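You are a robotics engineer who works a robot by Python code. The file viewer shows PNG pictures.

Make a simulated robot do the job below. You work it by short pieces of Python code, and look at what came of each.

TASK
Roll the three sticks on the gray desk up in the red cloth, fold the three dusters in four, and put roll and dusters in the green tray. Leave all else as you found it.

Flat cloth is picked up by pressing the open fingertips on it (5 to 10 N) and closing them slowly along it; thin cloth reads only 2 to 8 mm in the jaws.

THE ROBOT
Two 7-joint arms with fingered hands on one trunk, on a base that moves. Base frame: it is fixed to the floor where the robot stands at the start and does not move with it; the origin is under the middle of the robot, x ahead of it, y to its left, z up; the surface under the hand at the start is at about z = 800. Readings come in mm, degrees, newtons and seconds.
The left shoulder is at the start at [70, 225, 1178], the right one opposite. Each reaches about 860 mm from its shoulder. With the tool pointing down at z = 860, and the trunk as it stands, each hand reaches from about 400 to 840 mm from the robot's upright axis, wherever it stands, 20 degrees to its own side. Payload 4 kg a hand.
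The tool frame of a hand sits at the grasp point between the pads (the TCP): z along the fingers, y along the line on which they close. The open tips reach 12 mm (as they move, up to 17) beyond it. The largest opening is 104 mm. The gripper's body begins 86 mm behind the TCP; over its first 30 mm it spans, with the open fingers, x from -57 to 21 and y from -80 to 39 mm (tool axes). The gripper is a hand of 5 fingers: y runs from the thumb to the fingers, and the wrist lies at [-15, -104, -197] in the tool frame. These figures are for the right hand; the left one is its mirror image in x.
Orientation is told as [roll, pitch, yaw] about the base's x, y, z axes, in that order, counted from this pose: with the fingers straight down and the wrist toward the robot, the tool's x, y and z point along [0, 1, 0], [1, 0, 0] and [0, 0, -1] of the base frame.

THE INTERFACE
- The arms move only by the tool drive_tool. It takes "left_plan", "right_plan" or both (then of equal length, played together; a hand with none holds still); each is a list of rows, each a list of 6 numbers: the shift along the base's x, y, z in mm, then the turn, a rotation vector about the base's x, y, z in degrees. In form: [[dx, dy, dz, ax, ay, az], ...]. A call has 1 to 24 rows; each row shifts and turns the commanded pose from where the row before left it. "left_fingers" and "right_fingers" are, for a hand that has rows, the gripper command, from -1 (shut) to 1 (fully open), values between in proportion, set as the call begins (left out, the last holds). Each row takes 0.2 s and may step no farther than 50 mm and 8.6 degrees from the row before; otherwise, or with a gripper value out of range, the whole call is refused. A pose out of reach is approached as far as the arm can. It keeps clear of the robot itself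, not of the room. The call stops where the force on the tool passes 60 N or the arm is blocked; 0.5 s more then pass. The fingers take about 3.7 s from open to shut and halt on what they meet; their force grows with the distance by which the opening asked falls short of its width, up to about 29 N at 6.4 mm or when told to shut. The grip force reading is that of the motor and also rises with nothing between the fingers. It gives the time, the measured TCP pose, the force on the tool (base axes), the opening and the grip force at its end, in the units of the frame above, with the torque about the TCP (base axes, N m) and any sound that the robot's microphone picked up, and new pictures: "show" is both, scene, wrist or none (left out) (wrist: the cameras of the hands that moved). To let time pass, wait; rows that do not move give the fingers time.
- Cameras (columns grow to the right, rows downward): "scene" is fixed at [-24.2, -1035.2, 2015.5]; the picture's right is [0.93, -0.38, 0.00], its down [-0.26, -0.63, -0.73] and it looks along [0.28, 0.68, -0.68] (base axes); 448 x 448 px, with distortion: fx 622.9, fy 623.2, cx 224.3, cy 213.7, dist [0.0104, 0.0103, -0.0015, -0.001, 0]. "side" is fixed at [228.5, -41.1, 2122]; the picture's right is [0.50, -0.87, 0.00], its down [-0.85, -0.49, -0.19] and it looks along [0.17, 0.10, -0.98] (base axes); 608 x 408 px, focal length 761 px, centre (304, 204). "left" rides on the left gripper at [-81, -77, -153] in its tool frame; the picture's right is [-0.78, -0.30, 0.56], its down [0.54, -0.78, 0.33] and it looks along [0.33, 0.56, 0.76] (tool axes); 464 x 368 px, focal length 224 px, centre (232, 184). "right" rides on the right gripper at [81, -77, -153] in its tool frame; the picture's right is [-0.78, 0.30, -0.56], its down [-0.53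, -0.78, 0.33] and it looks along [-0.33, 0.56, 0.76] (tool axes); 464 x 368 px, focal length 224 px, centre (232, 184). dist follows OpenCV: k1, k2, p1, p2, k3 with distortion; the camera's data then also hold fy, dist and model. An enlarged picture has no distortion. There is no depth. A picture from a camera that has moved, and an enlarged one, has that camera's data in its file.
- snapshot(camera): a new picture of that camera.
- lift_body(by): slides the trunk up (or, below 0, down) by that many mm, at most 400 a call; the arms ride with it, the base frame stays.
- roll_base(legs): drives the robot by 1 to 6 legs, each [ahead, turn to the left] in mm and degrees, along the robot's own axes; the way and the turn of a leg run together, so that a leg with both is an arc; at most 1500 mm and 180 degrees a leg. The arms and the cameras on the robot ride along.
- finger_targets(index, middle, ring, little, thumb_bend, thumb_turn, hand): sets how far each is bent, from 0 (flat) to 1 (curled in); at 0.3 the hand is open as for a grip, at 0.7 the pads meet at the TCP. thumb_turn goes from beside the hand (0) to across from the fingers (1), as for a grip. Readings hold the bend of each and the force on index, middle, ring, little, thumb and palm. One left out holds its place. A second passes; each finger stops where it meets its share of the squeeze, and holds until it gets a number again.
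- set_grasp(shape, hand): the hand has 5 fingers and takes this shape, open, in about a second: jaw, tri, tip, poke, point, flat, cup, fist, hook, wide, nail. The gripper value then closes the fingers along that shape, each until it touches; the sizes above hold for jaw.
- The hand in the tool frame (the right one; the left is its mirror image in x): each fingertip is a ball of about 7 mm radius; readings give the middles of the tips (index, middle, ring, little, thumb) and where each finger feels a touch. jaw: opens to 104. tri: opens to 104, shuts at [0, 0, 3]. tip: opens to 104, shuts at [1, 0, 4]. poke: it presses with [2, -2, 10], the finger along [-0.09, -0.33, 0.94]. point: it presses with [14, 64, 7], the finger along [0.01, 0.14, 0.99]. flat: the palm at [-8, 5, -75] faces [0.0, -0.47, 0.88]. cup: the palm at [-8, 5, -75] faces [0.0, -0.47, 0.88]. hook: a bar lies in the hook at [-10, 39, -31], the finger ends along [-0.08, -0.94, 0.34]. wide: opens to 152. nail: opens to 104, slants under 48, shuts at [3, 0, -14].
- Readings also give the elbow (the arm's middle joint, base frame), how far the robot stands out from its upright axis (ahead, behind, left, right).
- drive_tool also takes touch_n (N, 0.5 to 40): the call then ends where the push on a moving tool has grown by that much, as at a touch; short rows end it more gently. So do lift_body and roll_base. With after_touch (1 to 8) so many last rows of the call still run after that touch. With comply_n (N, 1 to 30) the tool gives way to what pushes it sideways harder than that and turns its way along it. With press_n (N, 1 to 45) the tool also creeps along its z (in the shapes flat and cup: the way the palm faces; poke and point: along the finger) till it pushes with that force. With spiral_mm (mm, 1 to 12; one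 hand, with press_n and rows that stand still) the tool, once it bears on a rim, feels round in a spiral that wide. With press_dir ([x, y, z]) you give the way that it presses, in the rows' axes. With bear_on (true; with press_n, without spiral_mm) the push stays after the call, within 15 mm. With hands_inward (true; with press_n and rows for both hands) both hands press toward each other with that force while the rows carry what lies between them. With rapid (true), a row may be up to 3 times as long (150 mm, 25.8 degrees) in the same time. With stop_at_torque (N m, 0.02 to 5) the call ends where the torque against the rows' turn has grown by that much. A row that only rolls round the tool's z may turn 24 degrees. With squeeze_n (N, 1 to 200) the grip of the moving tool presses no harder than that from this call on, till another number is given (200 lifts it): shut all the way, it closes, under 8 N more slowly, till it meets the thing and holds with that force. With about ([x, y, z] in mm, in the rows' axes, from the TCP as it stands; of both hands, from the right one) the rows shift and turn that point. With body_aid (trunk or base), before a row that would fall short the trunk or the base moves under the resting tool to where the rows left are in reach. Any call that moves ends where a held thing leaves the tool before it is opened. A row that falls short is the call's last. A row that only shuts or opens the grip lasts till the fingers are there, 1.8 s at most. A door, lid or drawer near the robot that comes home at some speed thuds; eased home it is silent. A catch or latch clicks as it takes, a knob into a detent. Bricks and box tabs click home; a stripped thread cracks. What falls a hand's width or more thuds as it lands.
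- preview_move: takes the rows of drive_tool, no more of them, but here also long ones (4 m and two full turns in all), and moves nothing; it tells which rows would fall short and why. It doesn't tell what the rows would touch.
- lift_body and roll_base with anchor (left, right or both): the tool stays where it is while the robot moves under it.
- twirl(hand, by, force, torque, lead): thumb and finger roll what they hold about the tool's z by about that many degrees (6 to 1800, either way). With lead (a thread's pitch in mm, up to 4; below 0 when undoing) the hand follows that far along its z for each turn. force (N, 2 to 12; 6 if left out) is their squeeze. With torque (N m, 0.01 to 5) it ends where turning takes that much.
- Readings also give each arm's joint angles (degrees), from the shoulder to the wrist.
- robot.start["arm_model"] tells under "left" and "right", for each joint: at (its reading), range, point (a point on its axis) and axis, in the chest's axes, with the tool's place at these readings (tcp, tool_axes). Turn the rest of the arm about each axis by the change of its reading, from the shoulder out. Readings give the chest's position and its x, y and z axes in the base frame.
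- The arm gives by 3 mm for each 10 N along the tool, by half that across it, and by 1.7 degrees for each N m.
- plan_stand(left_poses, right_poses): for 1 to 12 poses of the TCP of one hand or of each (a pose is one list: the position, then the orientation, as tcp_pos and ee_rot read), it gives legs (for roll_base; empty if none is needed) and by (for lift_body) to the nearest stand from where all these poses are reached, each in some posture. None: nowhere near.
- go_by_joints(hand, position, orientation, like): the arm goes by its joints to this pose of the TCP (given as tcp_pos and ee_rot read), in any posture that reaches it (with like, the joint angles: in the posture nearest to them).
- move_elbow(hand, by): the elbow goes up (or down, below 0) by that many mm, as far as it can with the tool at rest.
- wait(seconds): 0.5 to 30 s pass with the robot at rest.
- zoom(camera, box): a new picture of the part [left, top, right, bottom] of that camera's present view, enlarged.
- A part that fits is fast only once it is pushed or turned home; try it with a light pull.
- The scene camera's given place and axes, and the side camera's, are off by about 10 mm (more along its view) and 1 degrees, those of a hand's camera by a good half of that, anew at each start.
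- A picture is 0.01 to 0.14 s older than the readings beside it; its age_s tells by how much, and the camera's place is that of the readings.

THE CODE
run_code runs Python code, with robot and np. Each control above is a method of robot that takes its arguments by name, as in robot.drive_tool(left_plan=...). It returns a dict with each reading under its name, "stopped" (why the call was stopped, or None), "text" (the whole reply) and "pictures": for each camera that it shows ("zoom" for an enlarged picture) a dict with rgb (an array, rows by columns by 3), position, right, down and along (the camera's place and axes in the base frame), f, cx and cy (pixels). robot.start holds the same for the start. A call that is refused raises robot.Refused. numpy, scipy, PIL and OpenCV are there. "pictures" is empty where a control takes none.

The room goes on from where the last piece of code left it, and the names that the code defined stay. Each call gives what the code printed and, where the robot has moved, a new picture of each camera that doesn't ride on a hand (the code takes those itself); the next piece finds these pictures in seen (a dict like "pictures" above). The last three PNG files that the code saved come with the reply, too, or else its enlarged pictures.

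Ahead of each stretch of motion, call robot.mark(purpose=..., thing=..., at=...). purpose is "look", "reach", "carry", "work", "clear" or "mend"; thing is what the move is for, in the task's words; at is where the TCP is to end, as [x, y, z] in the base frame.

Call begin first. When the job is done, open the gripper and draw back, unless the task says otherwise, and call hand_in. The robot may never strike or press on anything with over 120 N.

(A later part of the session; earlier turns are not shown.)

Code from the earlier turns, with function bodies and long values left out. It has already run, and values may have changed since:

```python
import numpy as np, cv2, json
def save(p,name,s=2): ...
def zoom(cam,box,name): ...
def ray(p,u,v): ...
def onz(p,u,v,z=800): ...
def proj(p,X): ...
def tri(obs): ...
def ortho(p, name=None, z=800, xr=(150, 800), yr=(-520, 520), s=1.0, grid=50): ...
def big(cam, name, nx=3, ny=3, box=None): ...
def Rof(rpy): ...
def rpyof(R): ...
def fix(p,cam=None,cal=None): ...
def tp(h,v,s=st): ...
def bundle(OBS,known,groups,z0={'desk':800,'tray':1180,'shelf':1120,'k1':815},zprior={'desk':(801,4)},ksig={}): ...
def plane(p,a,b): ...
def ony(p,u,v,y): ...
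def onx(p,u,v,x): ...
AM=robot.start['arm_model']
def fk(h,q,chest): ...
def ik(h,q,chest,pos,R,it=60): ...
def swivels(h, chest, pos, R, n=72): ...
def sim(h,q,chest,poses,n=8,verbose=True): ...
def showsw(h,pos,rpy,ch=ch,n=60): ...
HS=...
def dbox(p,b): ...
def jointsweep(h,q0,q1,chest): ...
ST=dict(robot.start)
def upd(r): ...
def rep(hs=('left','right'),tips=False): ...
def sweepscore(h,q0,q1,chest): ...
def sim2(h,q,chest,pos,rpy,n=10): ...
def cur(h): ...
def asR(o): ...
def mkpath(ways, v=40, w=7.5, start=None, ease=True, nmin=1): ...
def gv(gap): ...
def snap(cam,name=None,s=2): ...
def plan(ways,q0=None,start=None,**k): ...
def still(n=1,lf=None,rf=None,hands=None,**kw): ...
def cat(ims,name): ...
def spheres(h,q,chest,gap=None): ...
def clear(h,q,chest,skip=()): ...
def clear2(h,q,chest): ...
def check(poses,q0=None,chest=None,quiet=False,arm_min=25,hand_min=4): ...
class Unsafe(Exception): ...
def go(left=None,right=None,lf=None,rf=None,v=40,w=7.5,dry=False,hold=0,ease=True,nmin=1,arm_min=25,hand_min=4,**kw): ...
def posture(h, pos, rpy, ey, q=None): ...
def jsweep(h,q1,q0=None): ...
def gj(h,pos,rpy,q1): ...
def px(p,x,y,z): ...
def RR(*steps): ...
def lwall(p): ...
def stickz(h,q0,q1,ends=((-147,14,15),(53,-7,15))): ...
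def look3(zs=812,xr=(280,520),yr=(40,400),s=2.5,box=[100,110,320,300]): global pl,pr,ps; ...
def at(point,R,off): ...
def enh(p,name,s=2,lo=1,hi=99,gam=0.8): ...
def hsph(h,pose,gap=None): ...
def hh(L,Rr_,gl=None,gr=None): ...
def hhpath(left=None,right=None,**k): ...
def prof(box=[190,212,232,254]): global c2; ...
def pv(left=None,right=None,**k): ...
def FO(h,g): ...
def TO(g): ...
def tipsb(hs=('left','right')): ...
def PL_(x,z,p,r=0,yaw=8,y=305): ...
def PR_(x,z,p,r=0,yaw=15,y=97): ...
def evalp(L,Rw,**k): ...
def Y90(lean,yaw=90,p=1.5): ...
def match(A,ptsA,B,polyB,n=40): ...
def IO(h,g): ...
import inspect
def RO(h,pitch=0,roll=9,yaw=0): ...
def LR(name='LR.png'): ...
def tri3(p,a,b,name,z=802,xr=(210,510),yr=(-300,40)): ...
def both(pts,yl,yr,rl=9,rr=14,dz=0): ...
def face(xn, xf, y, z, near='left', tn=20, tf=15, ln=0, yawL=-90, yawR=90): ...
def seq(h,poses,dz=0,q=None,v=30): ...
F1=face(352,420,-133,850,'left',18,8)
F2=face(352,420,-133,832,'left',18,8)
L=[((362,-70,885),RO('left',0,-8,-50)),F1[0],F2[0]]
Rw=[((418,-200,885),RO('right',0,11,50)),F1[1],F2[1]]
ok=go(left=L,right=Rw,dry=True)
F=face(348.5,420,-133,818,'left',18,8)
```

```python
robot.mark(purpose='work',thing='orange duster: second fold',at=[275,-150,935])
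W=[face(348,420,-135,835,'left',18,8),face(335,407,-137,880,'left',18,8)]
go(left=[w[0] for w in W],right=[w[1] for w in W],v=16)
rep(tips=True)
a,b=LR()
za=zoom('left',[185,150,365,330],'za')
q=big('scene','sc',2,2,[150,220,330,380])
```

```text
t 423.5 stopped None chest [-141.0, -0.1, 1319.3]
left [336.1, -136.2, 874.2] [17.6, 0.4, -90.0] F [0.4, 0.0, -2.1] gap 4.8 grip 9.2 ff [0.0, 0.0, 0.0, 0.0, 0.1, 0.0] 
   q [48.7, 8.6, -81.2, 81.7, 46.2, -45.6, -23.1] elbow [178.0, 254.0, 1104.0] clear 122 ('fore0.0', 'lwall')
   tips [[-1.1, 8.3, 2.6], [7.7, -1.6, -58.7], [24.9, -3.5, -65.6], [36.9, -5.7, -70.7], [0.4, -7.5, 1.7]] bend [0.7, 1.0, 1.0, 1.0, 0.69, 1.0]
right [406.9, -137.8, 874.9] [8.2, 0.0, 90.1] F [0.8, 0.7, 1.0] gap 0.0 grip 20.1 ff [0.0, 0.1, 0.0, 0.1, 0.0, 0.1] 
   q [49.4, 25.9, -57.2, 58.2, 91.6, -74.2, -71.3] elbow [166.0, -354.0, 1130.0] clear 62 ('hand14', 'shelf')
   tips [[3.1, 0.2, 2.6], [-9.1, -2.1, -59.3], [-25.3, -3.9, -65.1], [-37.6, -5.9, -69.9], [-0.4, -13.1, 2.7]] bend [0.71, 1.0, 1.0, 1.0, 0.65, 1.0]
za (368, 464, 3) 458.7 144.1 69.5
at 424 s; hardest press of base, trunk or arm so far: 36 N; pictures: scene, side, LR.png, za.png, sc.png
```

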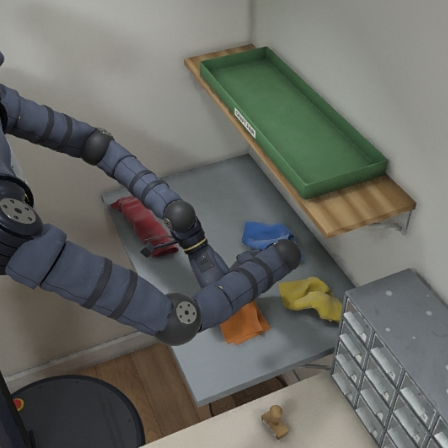

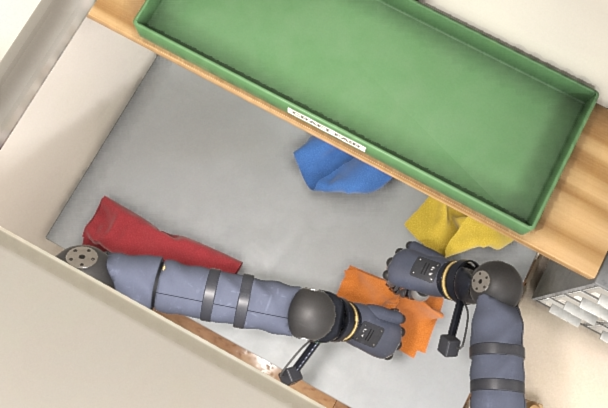

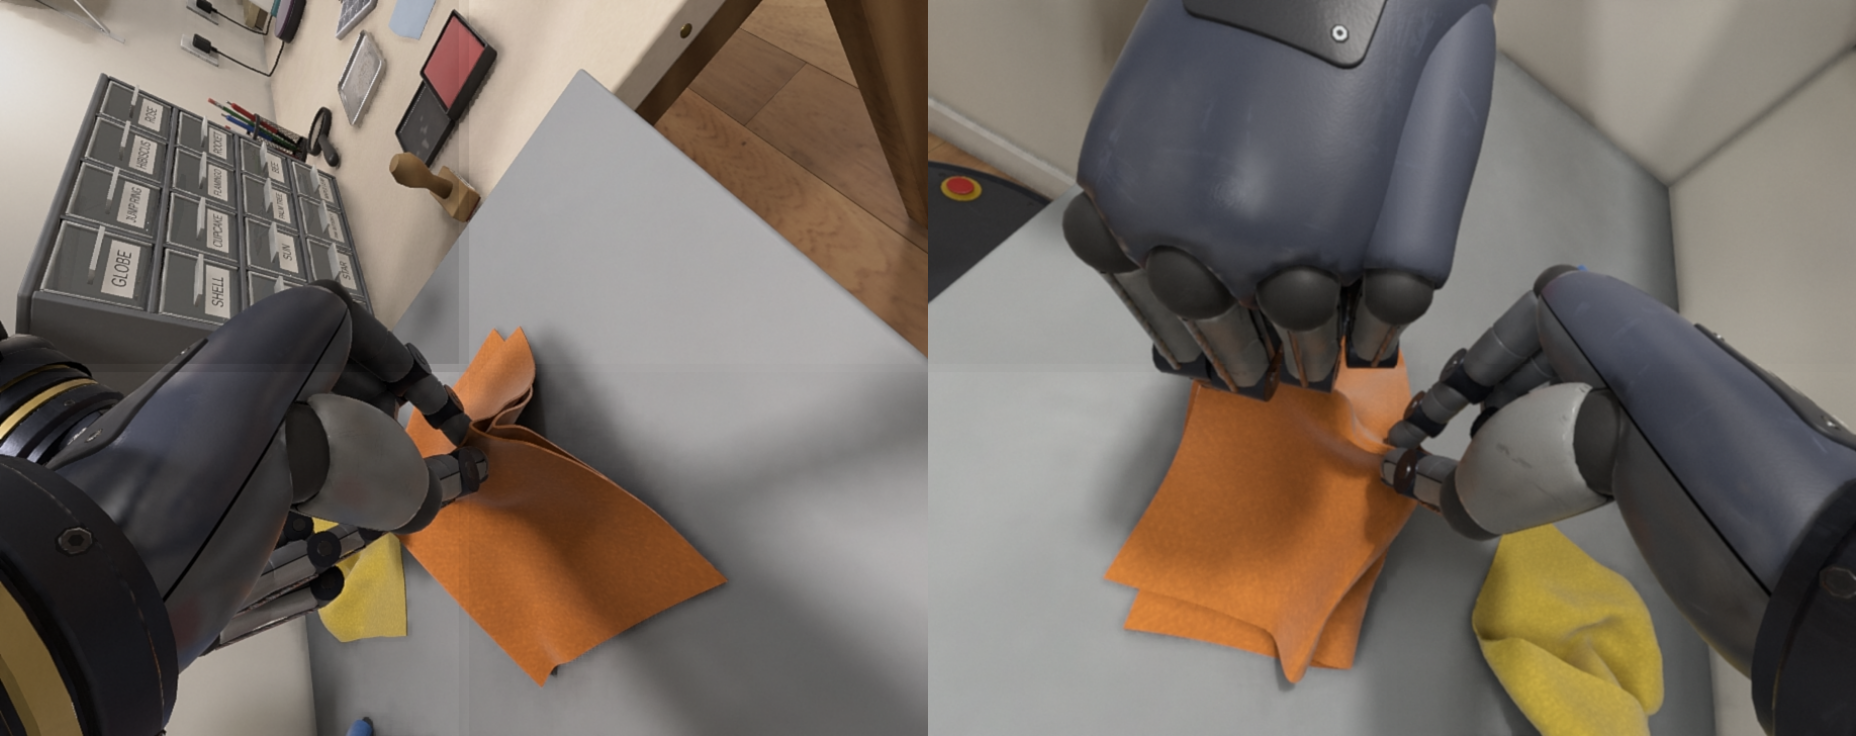

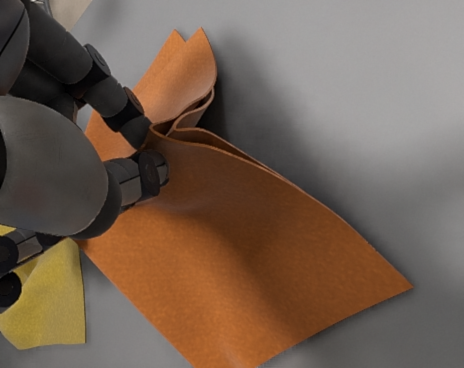

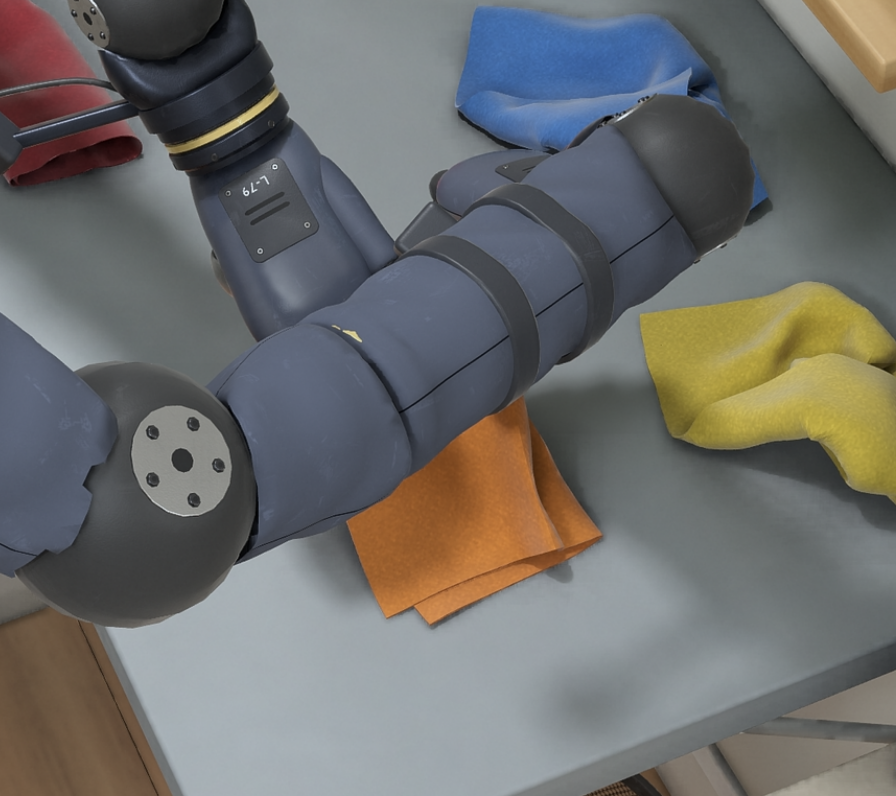

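```python
W=[face(300,371,-140,915,'left',18,8,-4),face(250,321,-150,942,'left',18,8,-12)]
print(evalp([w[0] for w in W],[w[1] for w in W]))
go(left=[w[0] for w in W],right=[w[1] for w in W],v=20)
rep(tips=True)
a,b=LR()
za=zoom('left',[185,150,365,330],'za')
q=big('scene','sc',2,2,[130,220,310,380])
```

```text
{'left': (121, 125, 256, 26, np.float64(0.0)), 'right': (89, 54, -372, 41, np.float64(0.0)), 'hh': (26, 2, 0)}
t 425.6 stopped None chest [-141.0, 0.2, 1318.8]
left [249.7, -149.8, 942.2] [18.2, 12.1, -90.1] F [0.4, 0.5, -1.4] gap 5.0 grip 9.0 ff [0.0, 0.0, 0.0, 0.0, 0.0, 0.0] 
   q [52.1, 2.7, -83.7, 98.6, 37.4, -73.1, -5.8] elbow [191.0, 221.0, 1118.0] clear 149 ('upper', 'lwall')
   tips [[-1.1, 8.3, 2.6], [7.7, -1.6, -58.7], [24.9, -3.5, -65.6], [36.9, -5.7, -70.7], [0.4, -7.5, 1.7]] bend [0.7, 1.0, 1.0, 1.0, 0.69, 1.0]
right [321.3, -149.8, 942.3] [8.1, -12.2, 89.9] F [1.9, 0.0, 0.3] gap 0.0 grip 19.7 ff [0.0, 0.0, 0.1, 0.0, 0.1, 0.1] 
   q [38.0, 43.7, -49.5, 88.2, 103.1, -71.0, -65.4] elbow [92.0, -442.0, 1131.0] clear 90 ('hand14', 'shelf')
   tips [[3.1, 0.2, 2.6], [-9.1, -2.1, -59.3], [-25.3, -3.9, -65.1], [-37.6, -5.9, -69.9], [-0.4, -13.1, 2.7]] bend [0.71, 1.0, 1.0, 1.0, 0.65, 1.0]
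za (368, 464, 3) 458.7 144.1 69.5
at 427 s; hardest press of base, trunk or arm so far: 36 N; pictures: scene, side, LR.png, za.png, sc.png
```

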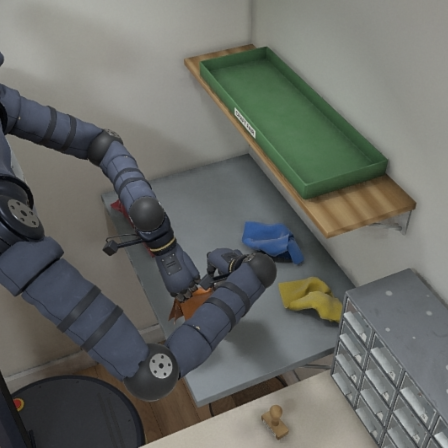

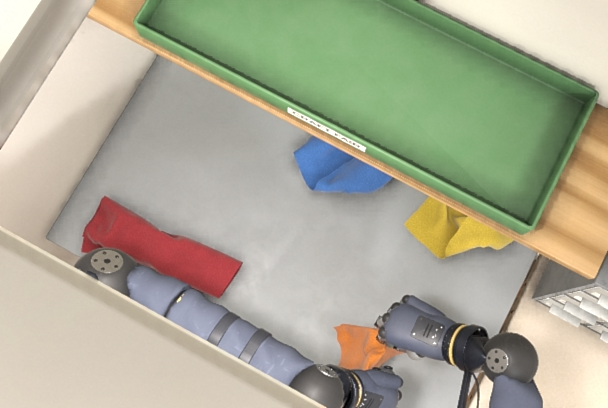

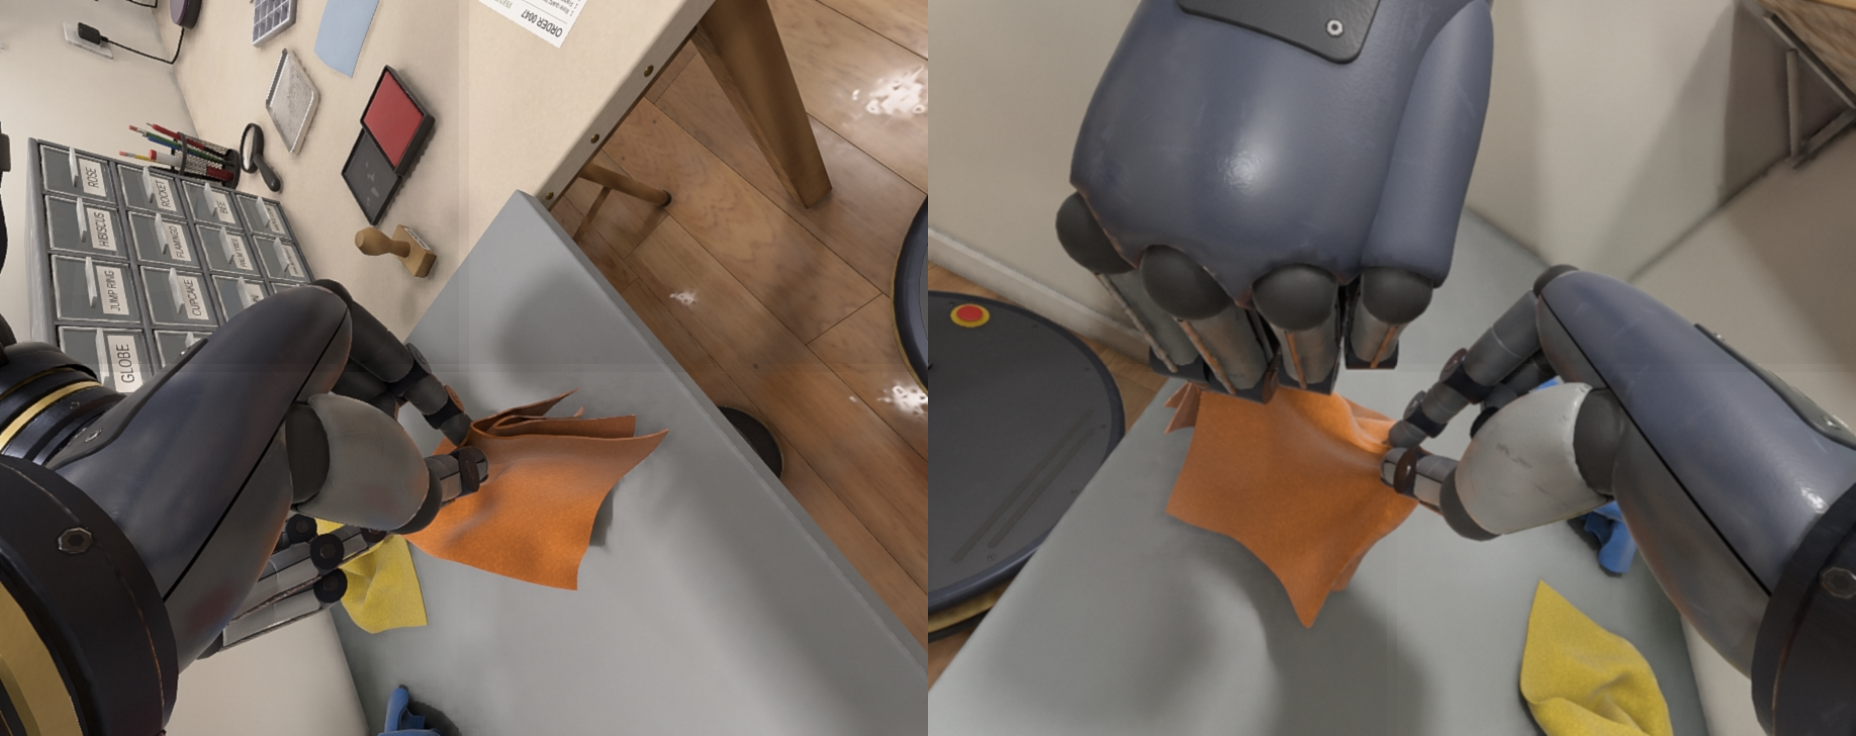

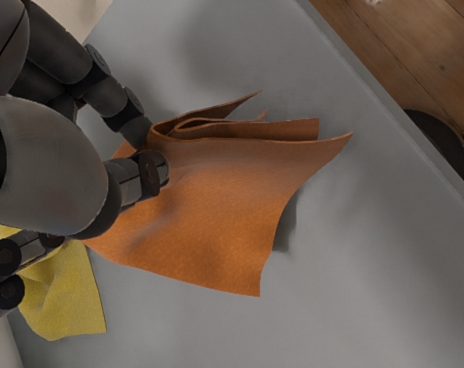

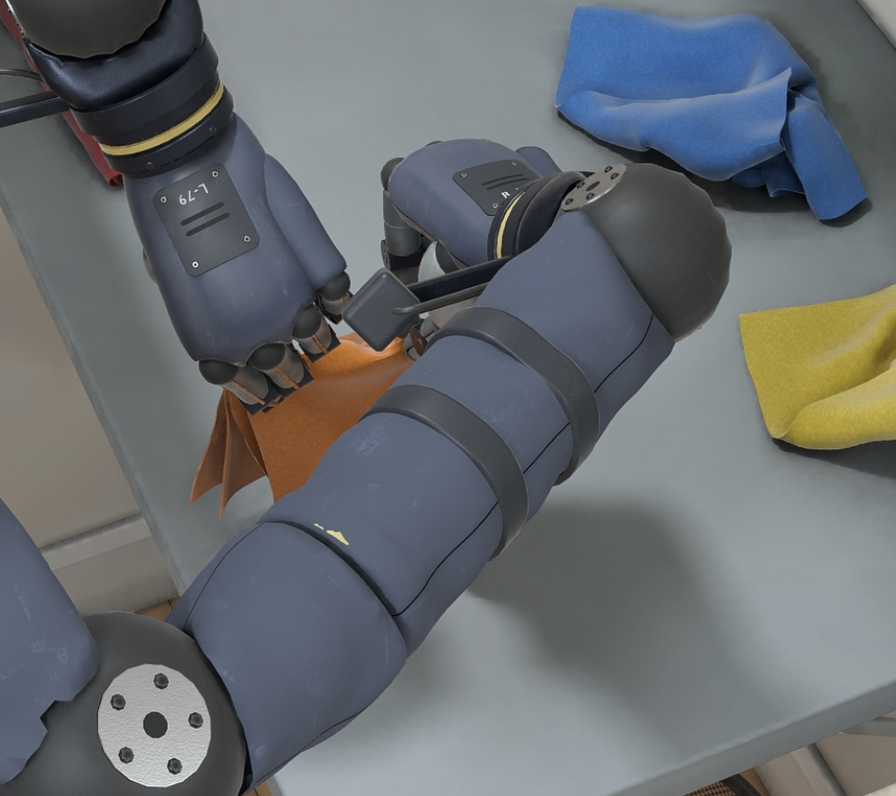

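```python
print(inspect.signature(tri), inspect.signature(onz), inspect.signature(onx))
def ray(p,uv):
    q=fix(p); d=np.array(q['right'])*(uv[0]-q['cx'])/q['f']+np.array(q['down'])*(uv[1]-q['cy'])/q['f']+np.array(q['along']); return np.array(q['position']),d/np.linalg.norm(d)
def ondist(p,uv,c,r):
    o,d=ray(p,uv); c=np.array(c,float); bb=d@(o-c); D=bb*bb-((o-c)@(o-c)-r*r)
    return (o+d*(-bb+np.sqrt(max(D,0)))).round(0)
pR=np.array([319,-155,940]); pL=np.array([250,-150,940])
for uv in [(382,626),(418,590),(240,510)]: print('R',uv,ondist(b,uv,pR if uv[0]>300 else pL,112))
for uv in [(667,430),(634,416),(582,408),(575,391)]: print('L',uv,ondist(a,uv,pL,115))
print('L crease',ondist(a,(576,589),pR,112))
p=big('side','sd',2,2,[300,270,470,408])
```

```text
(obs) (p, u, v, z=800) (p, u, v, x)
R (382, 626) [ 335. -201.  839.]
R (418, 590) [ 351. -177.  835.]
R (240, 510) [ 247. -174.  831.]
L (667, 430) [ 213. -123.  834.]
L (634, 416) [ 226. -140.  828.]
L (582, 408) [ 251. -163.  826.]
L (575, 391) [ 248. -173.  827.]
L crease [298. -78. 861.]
at 427 s; hardest press of base, trunk or arm so far: 36 N; pictures: sd.png
```

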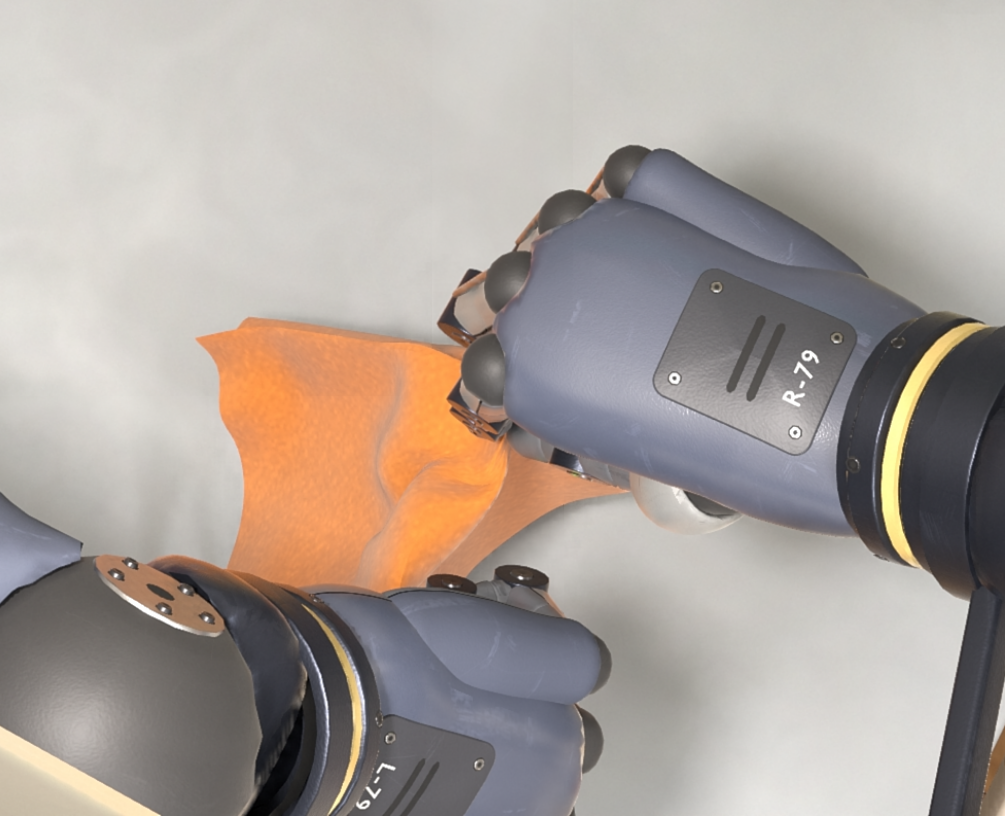

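```python
pts=[(-158,920,-25),(-192,897,-24),(-240,861,-18),(-282,831,-11),(-303,820,-8)]
W=[face(250,321,y,z,'left',18,8,ln) for y,z,ln in pts]
seq('left',[w[0] for w in W]); seq('right',[w[1] for w in W])
print(evalp([w[0] for w in W],[w[1] for w in W])); go(left=[w[0] for w in W],right=[w[1] for w in W],v=18,w=4.5,dry=True)
```

```text
left [ 250 -158  920] q [ 54.  -7. -88.  86.  39. -81.  -8.] elb [ 193.  166. 1130.] err 0.0 mg 16 arm 154 ('upper', 'lwall') hand 155 ('hand7', 'desk')
   left [ 250 -192  897] q [ 52. -12. -89.  77.  38. -76.  -9.] elb [ 181.  135. 1125.] err 0.0 mg 11 arm 173 ('upper', 'lwall') hand 133 ('hand7', 'desk')
   left [ 250 -240  861] q [ 48. -18. -90.  65.  35. -64. -10.] elb [ 159.  105. 1115.] err 0.0 mg 5 arm 180 ('upper', 'lwall') hand 103 ('hand7', 'desk')
   left [ 250 -282  831] q [ 45. -23. -90.  53.  33. -51. -12.] elb [ 137.   80. 1108.] err 0.0 mg 0 arm 190 ('upper', 'lwall') hand 70 ('hand10', 'desk')
   left [ 250 -303  820] q [ 43. -23. -90.  50.  33. -46. -12.] elb [ 132.   80. 1103.] err 23.6 mg 0 arm 193 ('fore0.8', 'desk') hand 51 ('hand10', 'desk')
   right [ 321 -158  920] q [ 32.  42. -44.  78. 115. -73. -83.] elb [  75. -434. 1109.] err 0.0 mg 42 arm 152 ('fore0.8', 'shelf') hand 97 ('hand14', 'shelf')
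   right [ 321 -192  897] q [ 31.  42. -44.  72. 116. -76. -88.] elb [  71. -437. 1110.] err 0.0 mg 39 arm 175 ('fore0.8', 'cab') hand 108 ('hand14', 'cab')
   right [ 321 -240  861] q [ 32.  43. -45.  66. 112. -78. -93.] elb [  73. -441. 1114.] err 0.0 mg 37 arm 175 ('fore0.8', 'cab') hand 81 ('hand10', 'desk')
   right [ 321 -282  831] q [ 33.  44. -47.  60. 108. -78. -96.] elb [  76. -442. 1118.] err 0.0 mg 37 arm 174 ('fore0.8', 'cab') hand 57 ('hand10', 'desk')
   right [ 321 -303  820] q [ 34.  44. -48.  58. 106. -78. -97.] elb [  78. -443. 1120.] err 0.0 mg 37 arm 173 ('fore0.8', 'cab') hand 50 ('hand10', 'desk')
{'left': (154, 33, 207, 3, np.float64(79.0)), 'right': (152, 50, -436, 37, np.float64(0.0)), 'hh': (27, 2, 0)}
 chk left 14 rows q [ 45. -22. -93.  48.  35. -46. -11.] elbow [ 137.   81. 1106.] err 47.5 margin 1 arm 152 ('upper', 'lwall') hand 42 ('hand10', 'desk')
 chk right 14 rows q [ 34.  44. -48.  58. 106. -78. -97.] elbow [  78. -443. 1120.] err 0.0 margin 37 arm 150 ('fore0.8', 'shelf') hand 50 ('hand10', 'desk')
14 rows; left hand would fall short: row 9, 10, 11, 12, 13, 14 (row 9: the arm would meet the robot's body; short by 18.0 mm and 2.0 degrees; no clear posture reaches the last pose from here; it does with the tool turned by [-20.0, -20.0, -9.0] degrees about the base axes; with body_aid the robot looks for a place from which the rows are in reach)
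left fingertips at the last pose, as now bent (base frame): [[249.0, -310.0, 816.0], [239.0, -309.0, 878.0], [253.0, -309.0, 890.0], [263.0, -309.0, 899.0], [250.0, -296.0, 819.0]]
right fingertips at the last pose, as now bent (base frame): [[317.0, -302.0, 818.0], [338.0, -313.0, 876.0], [354.0, -315.0, 880.0], [367.0, -317.0, 883.0], [320.0, -315.0, 816.0]]
at 427 s; hardest press of base, trunk or arm so far: 36 N; pictures: scene, side
```

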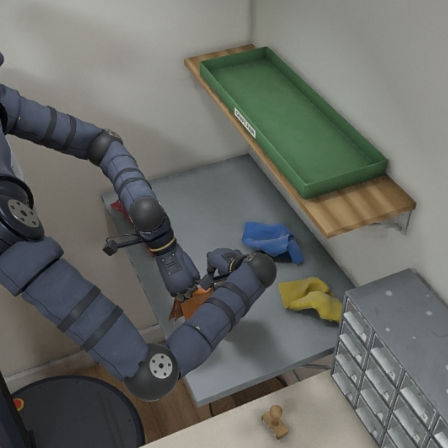

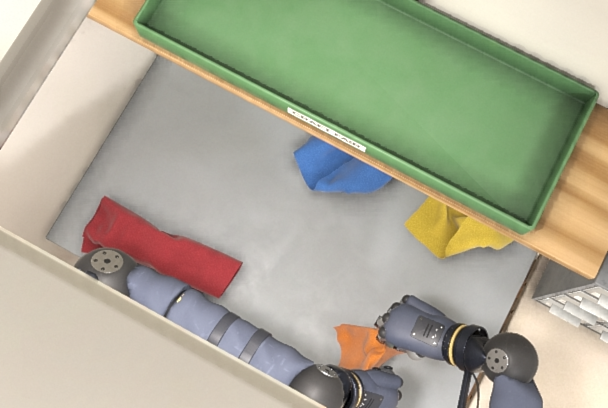

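```python
def tryp(L,Rw,**k):
    ways={h:W for h,W in (('left',L),('right',Rw)) if W is not None}
    rows,poses=mkpath(ways,**k); t=robot.preview_move(**{h+'_plan':r.round(3).tolist() for h,r in rows.items()})['text']
    return t.split('\n')[0][:200]
for yend in (-300,-280):
  for lnL,tn in ((0,18),(8,18),(15,18),(0,10),(8,8)):
    ys=np.array([-158,-192,-240,-282,-303])+(yend+303)
    zs=[920,897,861,831,820]; lr=[-25,-26,-26,-24,-22]; ll=[-12,-8,lnL*0.6,lnL,lnL]
    L=[face(250,321,y,z,'left',tn,8,l)[0] for y,z,l in zip(ys,zs,ll)]; Rw=[face(250,321,y,z,'left',tn,8,l)[1] for y,z,l in zip(ys,zs,lr)]
    print(yend,lnL,tn,evalp(L,Rw)['hh'],tryp(L,Rw,v=18,w=4.5))
```

```text
-300 0 18 (27, 2, 0) left hand would fall short: row 12, 13, 14 (row 12: the arm would meet the robot's body; short by 5.0 mm and 0.0 degrees; the last pose is in reach with the trunk moved by -100.0 mm; with body_aid the
-300 8 18 (26, 2, 0) left hand would fall short: row 13 (row 13: the arm would meet the robot's body; short by 5.0 mm and 0.0 degrees; the last pose is in reach with the trunk moved by -50.0 mm; with body_aid the robot lo
-300 15 18 (26, 2, 0) every row is in reach
-300 0 10 (22, 8, 11) left hand would fall short: row 12, 13, 14 (row 12: the arm would meet the robot's body; short by 5.0 mm and 0.0 degrees; the last pose is in reach with the trunk moved by -100.0 mm; with body_aid the
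-300 8 8 (19, 8, 11) left hand would fall short: row 13, 14 (row 13: the arm would meet the robot's body; short by 3.0 mm and 0.0 degrees; the last pose is in reach with the trunk moved by -50.0 mm; with body_aid the robo
-280 0 18 (27, 2, 0) left hand would fall short: row 13 (row 13: the arm would meet the robot's body; short by 4.0 mm and 0.0 degrees; the last pose is in reach with the trunk moved by -50.0 mm; with body_aid the robot lo
-280 8 18 (26, 2, 0) every row is in reach
-280 15 18 (26, 2, 0) every row is in reach
-280 0 10 (22, 8, 11) left hand would fall short: row 13 (row 13: the arm would meet the robot's body; short by 4.0 mm and 0.0 degrees; the last pose is in reach with the trunk moved by -50.0 mm; with body_aid the robot lo
-280 8 8 (19, 8, 11) every row is in reach
at 427 s; hardest press of base, trunk or arm so far: 36 N; pictures: scene, side
```

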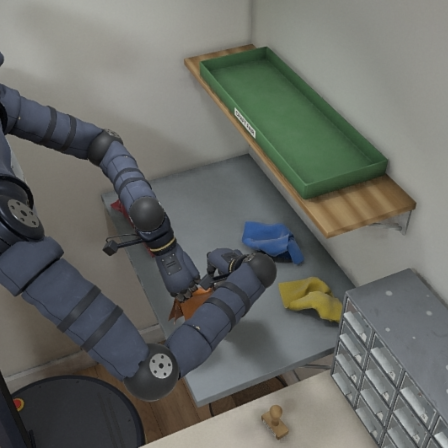

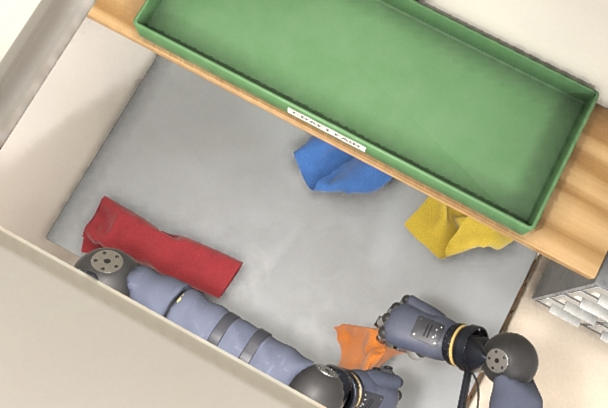

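```python
r=upd(robot.lift_body(by=-100,anchor='both')); print(r['text'][:300])
rep()
for yend,lnL in ((-300,0),(-300,-5),(-290,-5)):
    ys=np.array([-158,-192,-240,-282,-303])+(yend+303)
    zs=[920,897,861,831,820]; lr=[-25,-26,-26,-24,-22]; ll=[-14,-12,-6,lnL,lnL]
    L=[face(250,321,y,z,'left',18,8,l)[0] for y,z,l in zip(ys,zs,ll)]; Rw=[face(250,321,y,z,'left',18,8,l)[1] for y,z,l in zip(ys,zs,lr)]
    print(yend,lnL,evalp(L,Rw),tryp(L,Rw,v=18,w=4.5))
```

```text
time: 428.5
left_tcp_pos: [249.3, -149.9, 942.2]
left_ee_rot: [18.1, 12.1, -90.1]
left_force: [-0.2, -0.3, -1.4]
left_wrist_torque: [0.21, -0.13, 0.12]
left_finger_gap: 5.0
left_grasp_force: 9.1
left_shape: tip
left_bend: [0.7, 1.0, 1.0, 1.0, 0.69, 1.0]
left_finger forces: [0.0, 0.0, 0.0, 0.0, 0.0, 
t 428.5 stopped None chest [-141.2, -0.2, 1218.4]
left [249.3, -149.9, 942.2] [18.1, 12.1, -90.1] F [-0.2, -0.3, -1.4] gap 5.0 grip 9.1 ff [0.0, 0.0, 0.0, 0.0, 0.0, 0.0] 
   q [61.0, 0.6, -76.7, 105.2, 46.6, -84.2, -3.0] elbow [220.0, 209.0, 1062.0] clear 154 ('upper', 'lwall')
right [321.2, -150.2, 942.7] [8.2, -12.2, 89.9] F [2.0, 0.2, 0.0] gap 0.0 grip 20.4 ff [0.0, 0.1, 0.0, 0.1, 0.1, 0.0] 
   q [45.9, 47.7, -47.1, 97.1, 106.9, -76.2, -53.6] elbow [105.0, -459.0, 1066.0] clear 90 ('hand14', 'shelf')
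-300 0 {'left': (154, 53, 207, 7, np.float64(0.0)), 'right': (155, 41, -461, 28, np.float64(0.0)), 'hh': (27, 2, 0)} every row is in reach
-300 -5 {'left': (154, 56, 207, 3, np.float64(0.0)), 'right': (155, 41, -461, 28, np.float64(0.0)), 'hh': (27, 2, 0)} left hand would fall short: row 13, 14 (row 13: the arm would meet the robot's body; short by 5.0 mm and 0.0 degrees; the last pose is in reach with the trunk moved by -50.0 mm; with body_aid the robo
-290 -5 {'left': (153, 56, 211, 5, np.float64(0.0)), 'right': (155, 38, -458, 29, np.float64(0.0)), 'hh': (27, 2, 0)} every row is in reach
at 429 s; hardest press of base, trunk or arm so far: 36 N; pictures: scene, side
```

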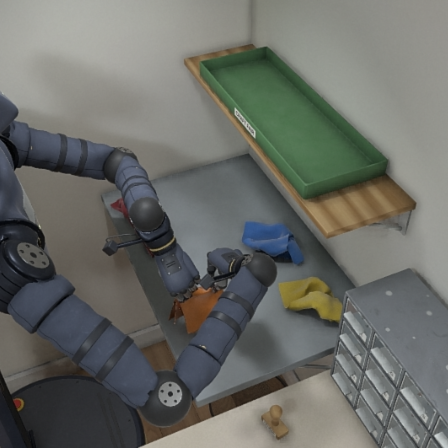

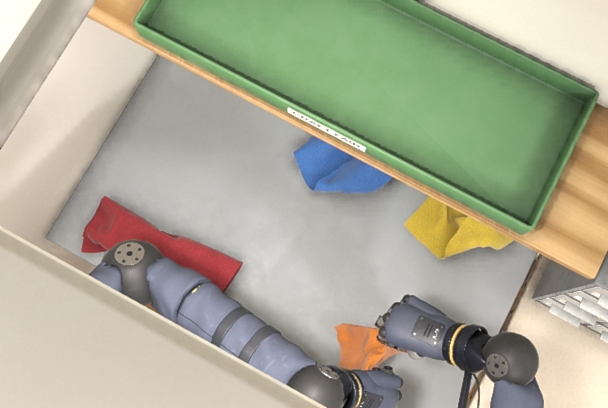

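```python
robot.mark(purpose='work',thing='orange duster: second fold',at=[321,-295,820])
def sweep(ys,zs,ll,lr,xn=250,xf=321,tn=18,tf=8):
    return [face(xn,xf,y,z,'left',tn,tf,l)[0] for y,z,l in zip(ys,zs,ll)],[face(xn,xf,y,z,'left',tn,tf,l)[1] for y,z,l in zip(ys,zs,lr)]
L,Rw=sweep([-152,-184,-215],[920,899,877],[-15,-13,-9],[-24,-27,-27])
go(left=L,right=Rw,v=16,w=4.5)
rep()
a,b=LR()
q=big('scene','sc',2,2,[130,240,310,400])
```

```text
t 431.0 stopped None chest [-141.3, 0.1, 1219.1]
left [249.3, -215.1, 876.7] [18.3, 9.0, -90.0] F [0.2, 0.5, -1.1] gap 5.0 grip 8.7 ff [0.0, 0.1, 0.0, 0.1, 0.0, 0.1] 
   q [61.0, -6.5, -87.7, 91.0, 42.7, -68.7, 0.8] elbow [214.0, 168.0, 1062.0] clear 167 ('upper', 'lwall')
right [320.5, -214.7, 877.0] [8.0, -26.9, 89.9] F [2.1, 0.4, 1.0] gap 0.0 grip 20.1 ff [0.0, 0.0, 0.0, 0.1, 0.0, 0.0] 
   q [32.3, 49.0, -38.8, 80.6, 121.2, -79.8, -81.9] elbow [62.0, -466.0, 1036.0] clear 108 ('hand14', 'cab')
at 431 s; hardest press of base, trunk or arm so far: 36 N; pictures: scene, side, LR.png, sc.png
```

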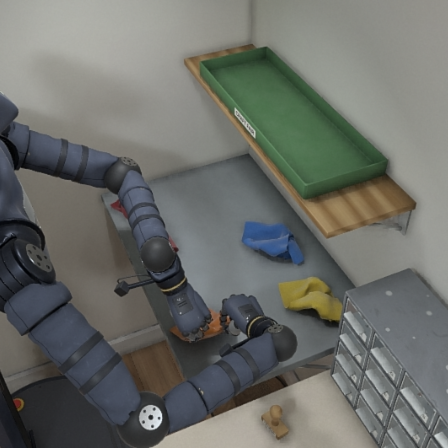

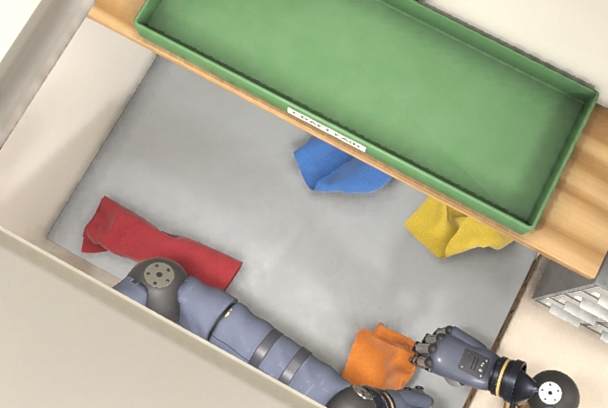

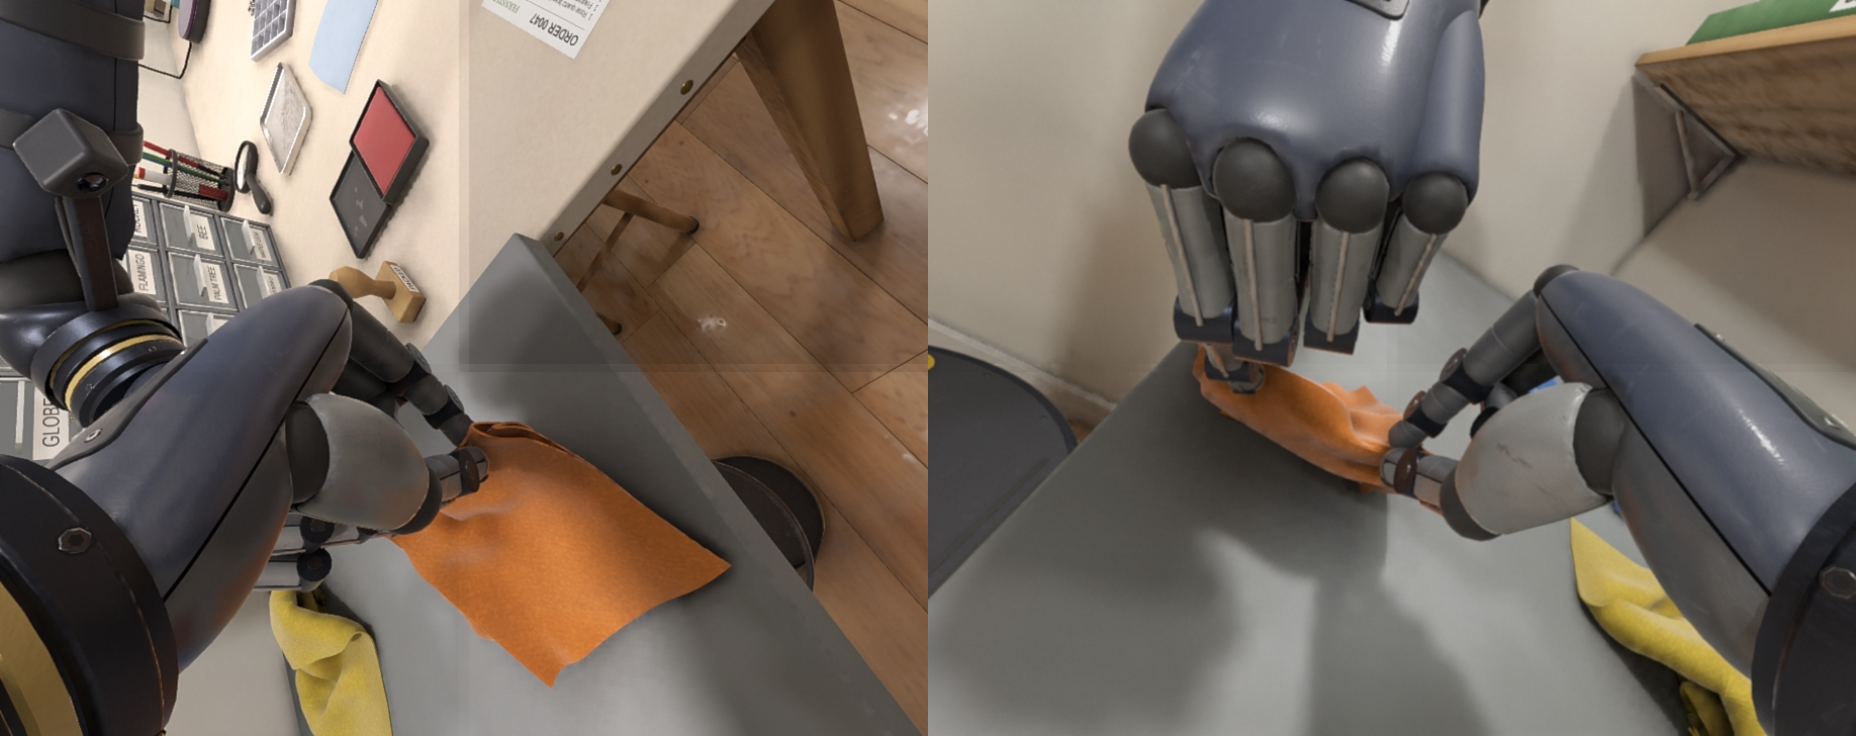

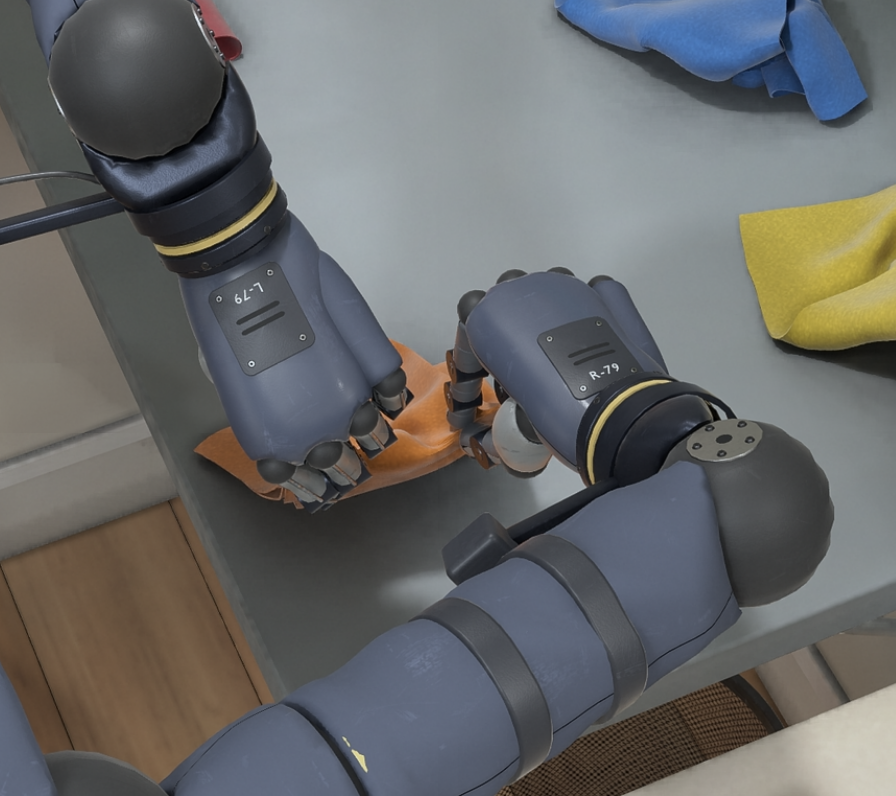

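```python
L,Rw=sweep([-250,-280,-296],[851,829,820],[-5,-2,-1],[-27,-24,-22])
Rw[-1]=(np.array(Rw[-1][0])+[0,0,1.5],Rw[-1][1])
go(left=L,right=Rw,v=16,w=4.5)
rep(); tipsb(['left','right'])
a,b=LR()
```

```text
t 433.0 stopped None chest [-141.5, -0.0, 1219.0]
left [250.3, -295.7, 820.5] [17.8, 1.1, -89.9] F [0.3, 0.3, 0.6] gap 5.0 grip 8.3 ff [0.1, 0.0, 0.1, 0.0, 0.0, 0.0] 
   q [53.4, -16.1, -89.9, 71.7, 36.7, -52.4, -2.0] elbow [178.0, 114.0, 1033.0] clear 81 ('hand0', 'table')
right [321.2, -296.1, 821.2] [8.1, -21.8, 90.0] F [0.6, 1.1, 1.6] gap 0.0 grip 20.0 ff [0.0, 0.1, 0.0, 0.0, 0.0, 0.0] 
   q [33.2, 49.7, -40.5, 65.6, 118.9, -86.5, -94.1] elbow [63.0, -468.0, 1040.0] clear 84 ('hand4', 'table')
left [[250.1, -303.9, 817.5], [239.7, -295.2, 878.8], [254.0, -293.5, 890.6], [263.8, -291.5, 899.2], [251.2, -288.2, 819.1]]
right [[317.8, -295.1, 819.3], [338.6, -319.4, 873.7], [355.4, -322.3, 876.3], [368.3, -325.3, 878.3], [321.2, -307.2, 813.8]]
at 433 s; hardest press of base, trunk or arm so far: 36 N; pictures: scene, side, LR.png
```

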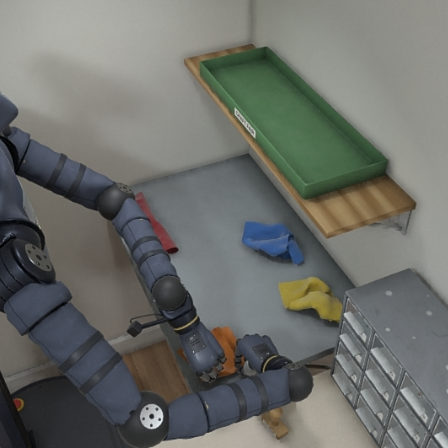

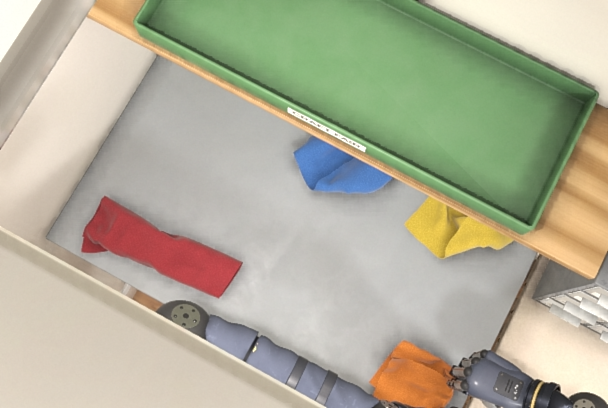

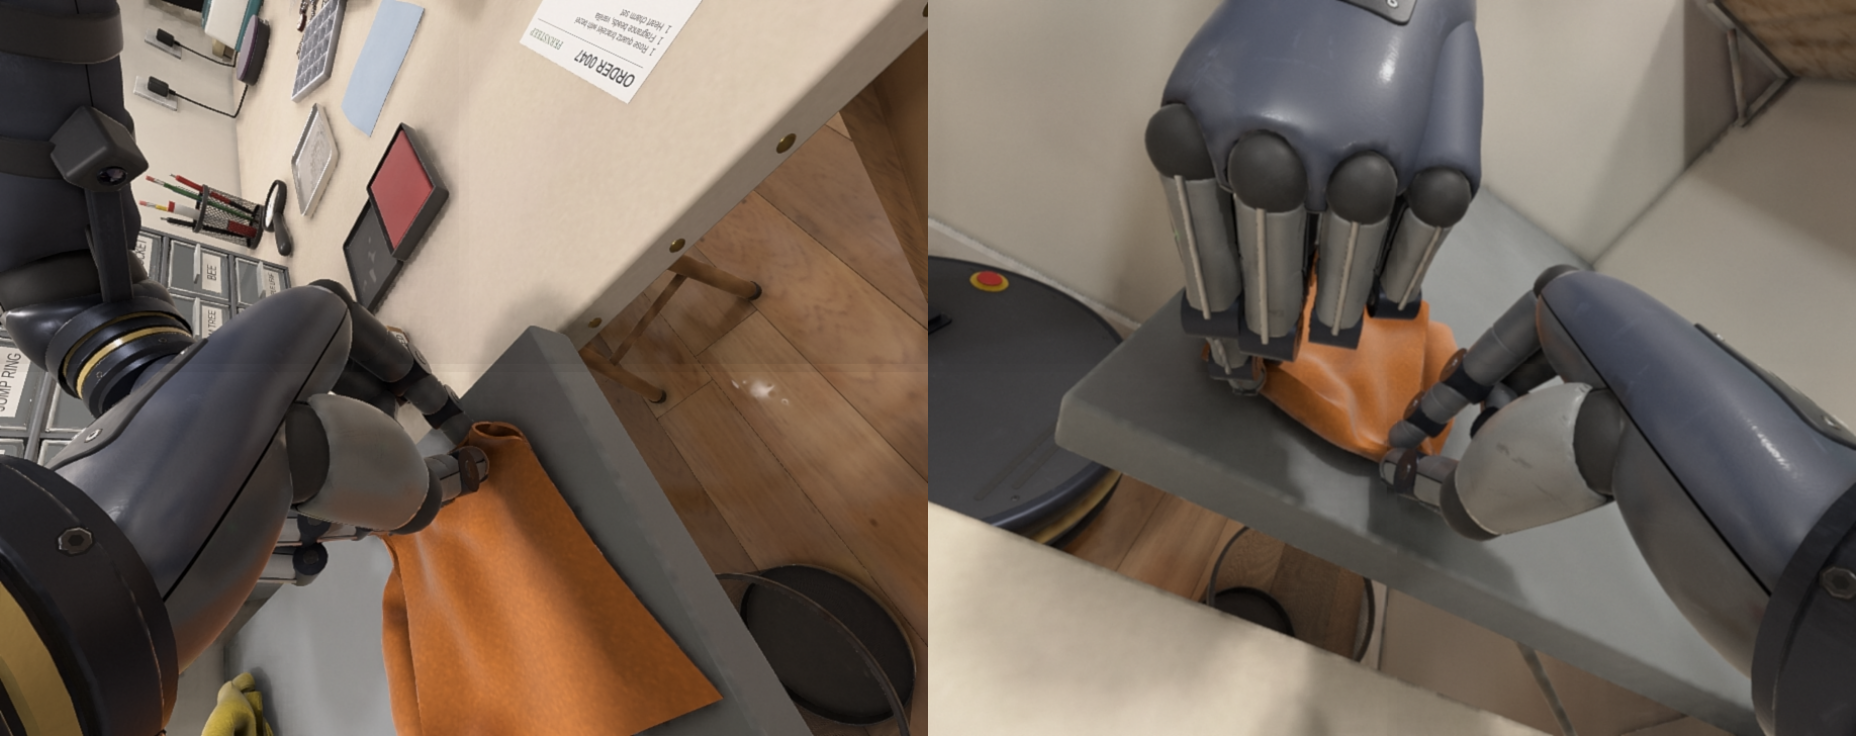

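```python
robot.mark(purpose='clear',thing='orange duster',at=[330,-320,900])
pl,Rl=cur('left'); pr,Rr_=cur('right')
go(left=[(pl+[0,-3,3],Rl)],right=[(pr+[0,-8,4],Rr_)],lf=gv(26),rf=gv(26),v=4,ease=False,nmin=4)
L=[(pl+[0,0,32],Rl),((262,-225,895),RO('left',-3,-8,-70)),((290,-120,905),RO('left',0,0,-35))]
Rw=[(pr+[0,-14,32],Rr_),((335,-318,890),RO('right',-12,8,72)),((345,-305,905),RO('right',-5,8,40))]
print(evalp(L,Rw))
go(left=L,right=Rw,v=34)
rep()
a,b=LR()
p=big('side','sd',2,2,[330,300,500,408])
q=big('scene','sc',2,2,[160,290,280,400])
```

```text
{'left': (133, 79, 244, 7, np.float64(0.0)), 'right': (178, 69, -479, 27, np.float64(0.0)), 'hh': (24, 2, 0)}
t 436.7 stopped None chest [-141.4, -0.3, 1219.8]
left [290.1, -120.2, 905.3] [0.0, -0.2, -34.8] F [-0.5, -1.4, -1.6] gap 26.1 grip 0.0 ff [0.1, 0.0, 0.0, 0.1, 0.0, 0.1] 
   q [55.0, 8.7, -78.0, 107.6, 27.4, -82.9, 54.1] elbow [201.0, 255.0, 1034.0] clear 122 ('fore0.0', 'lwall')
right [345.3, -303.9, 904.9] [8.0, -5.1, 40.2] F [1.0, -0.6, -0.1] gap 27.4 grip 0.0 ff [0.0, 0.1, 0.0, 0.0, 0.1, 0.0] 
   q [28.4, 71.9, -40.4, 105.3, 93.5, -45.8, -21.1] elbow [-4.0, -535.0, 1126.0] clear 108 ('hand8', 'cab')
at 437 s; hardest press of base, trunk or arm so far: 36 N; pictures: scene, side, LR.png, sd.png, sc.png
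```

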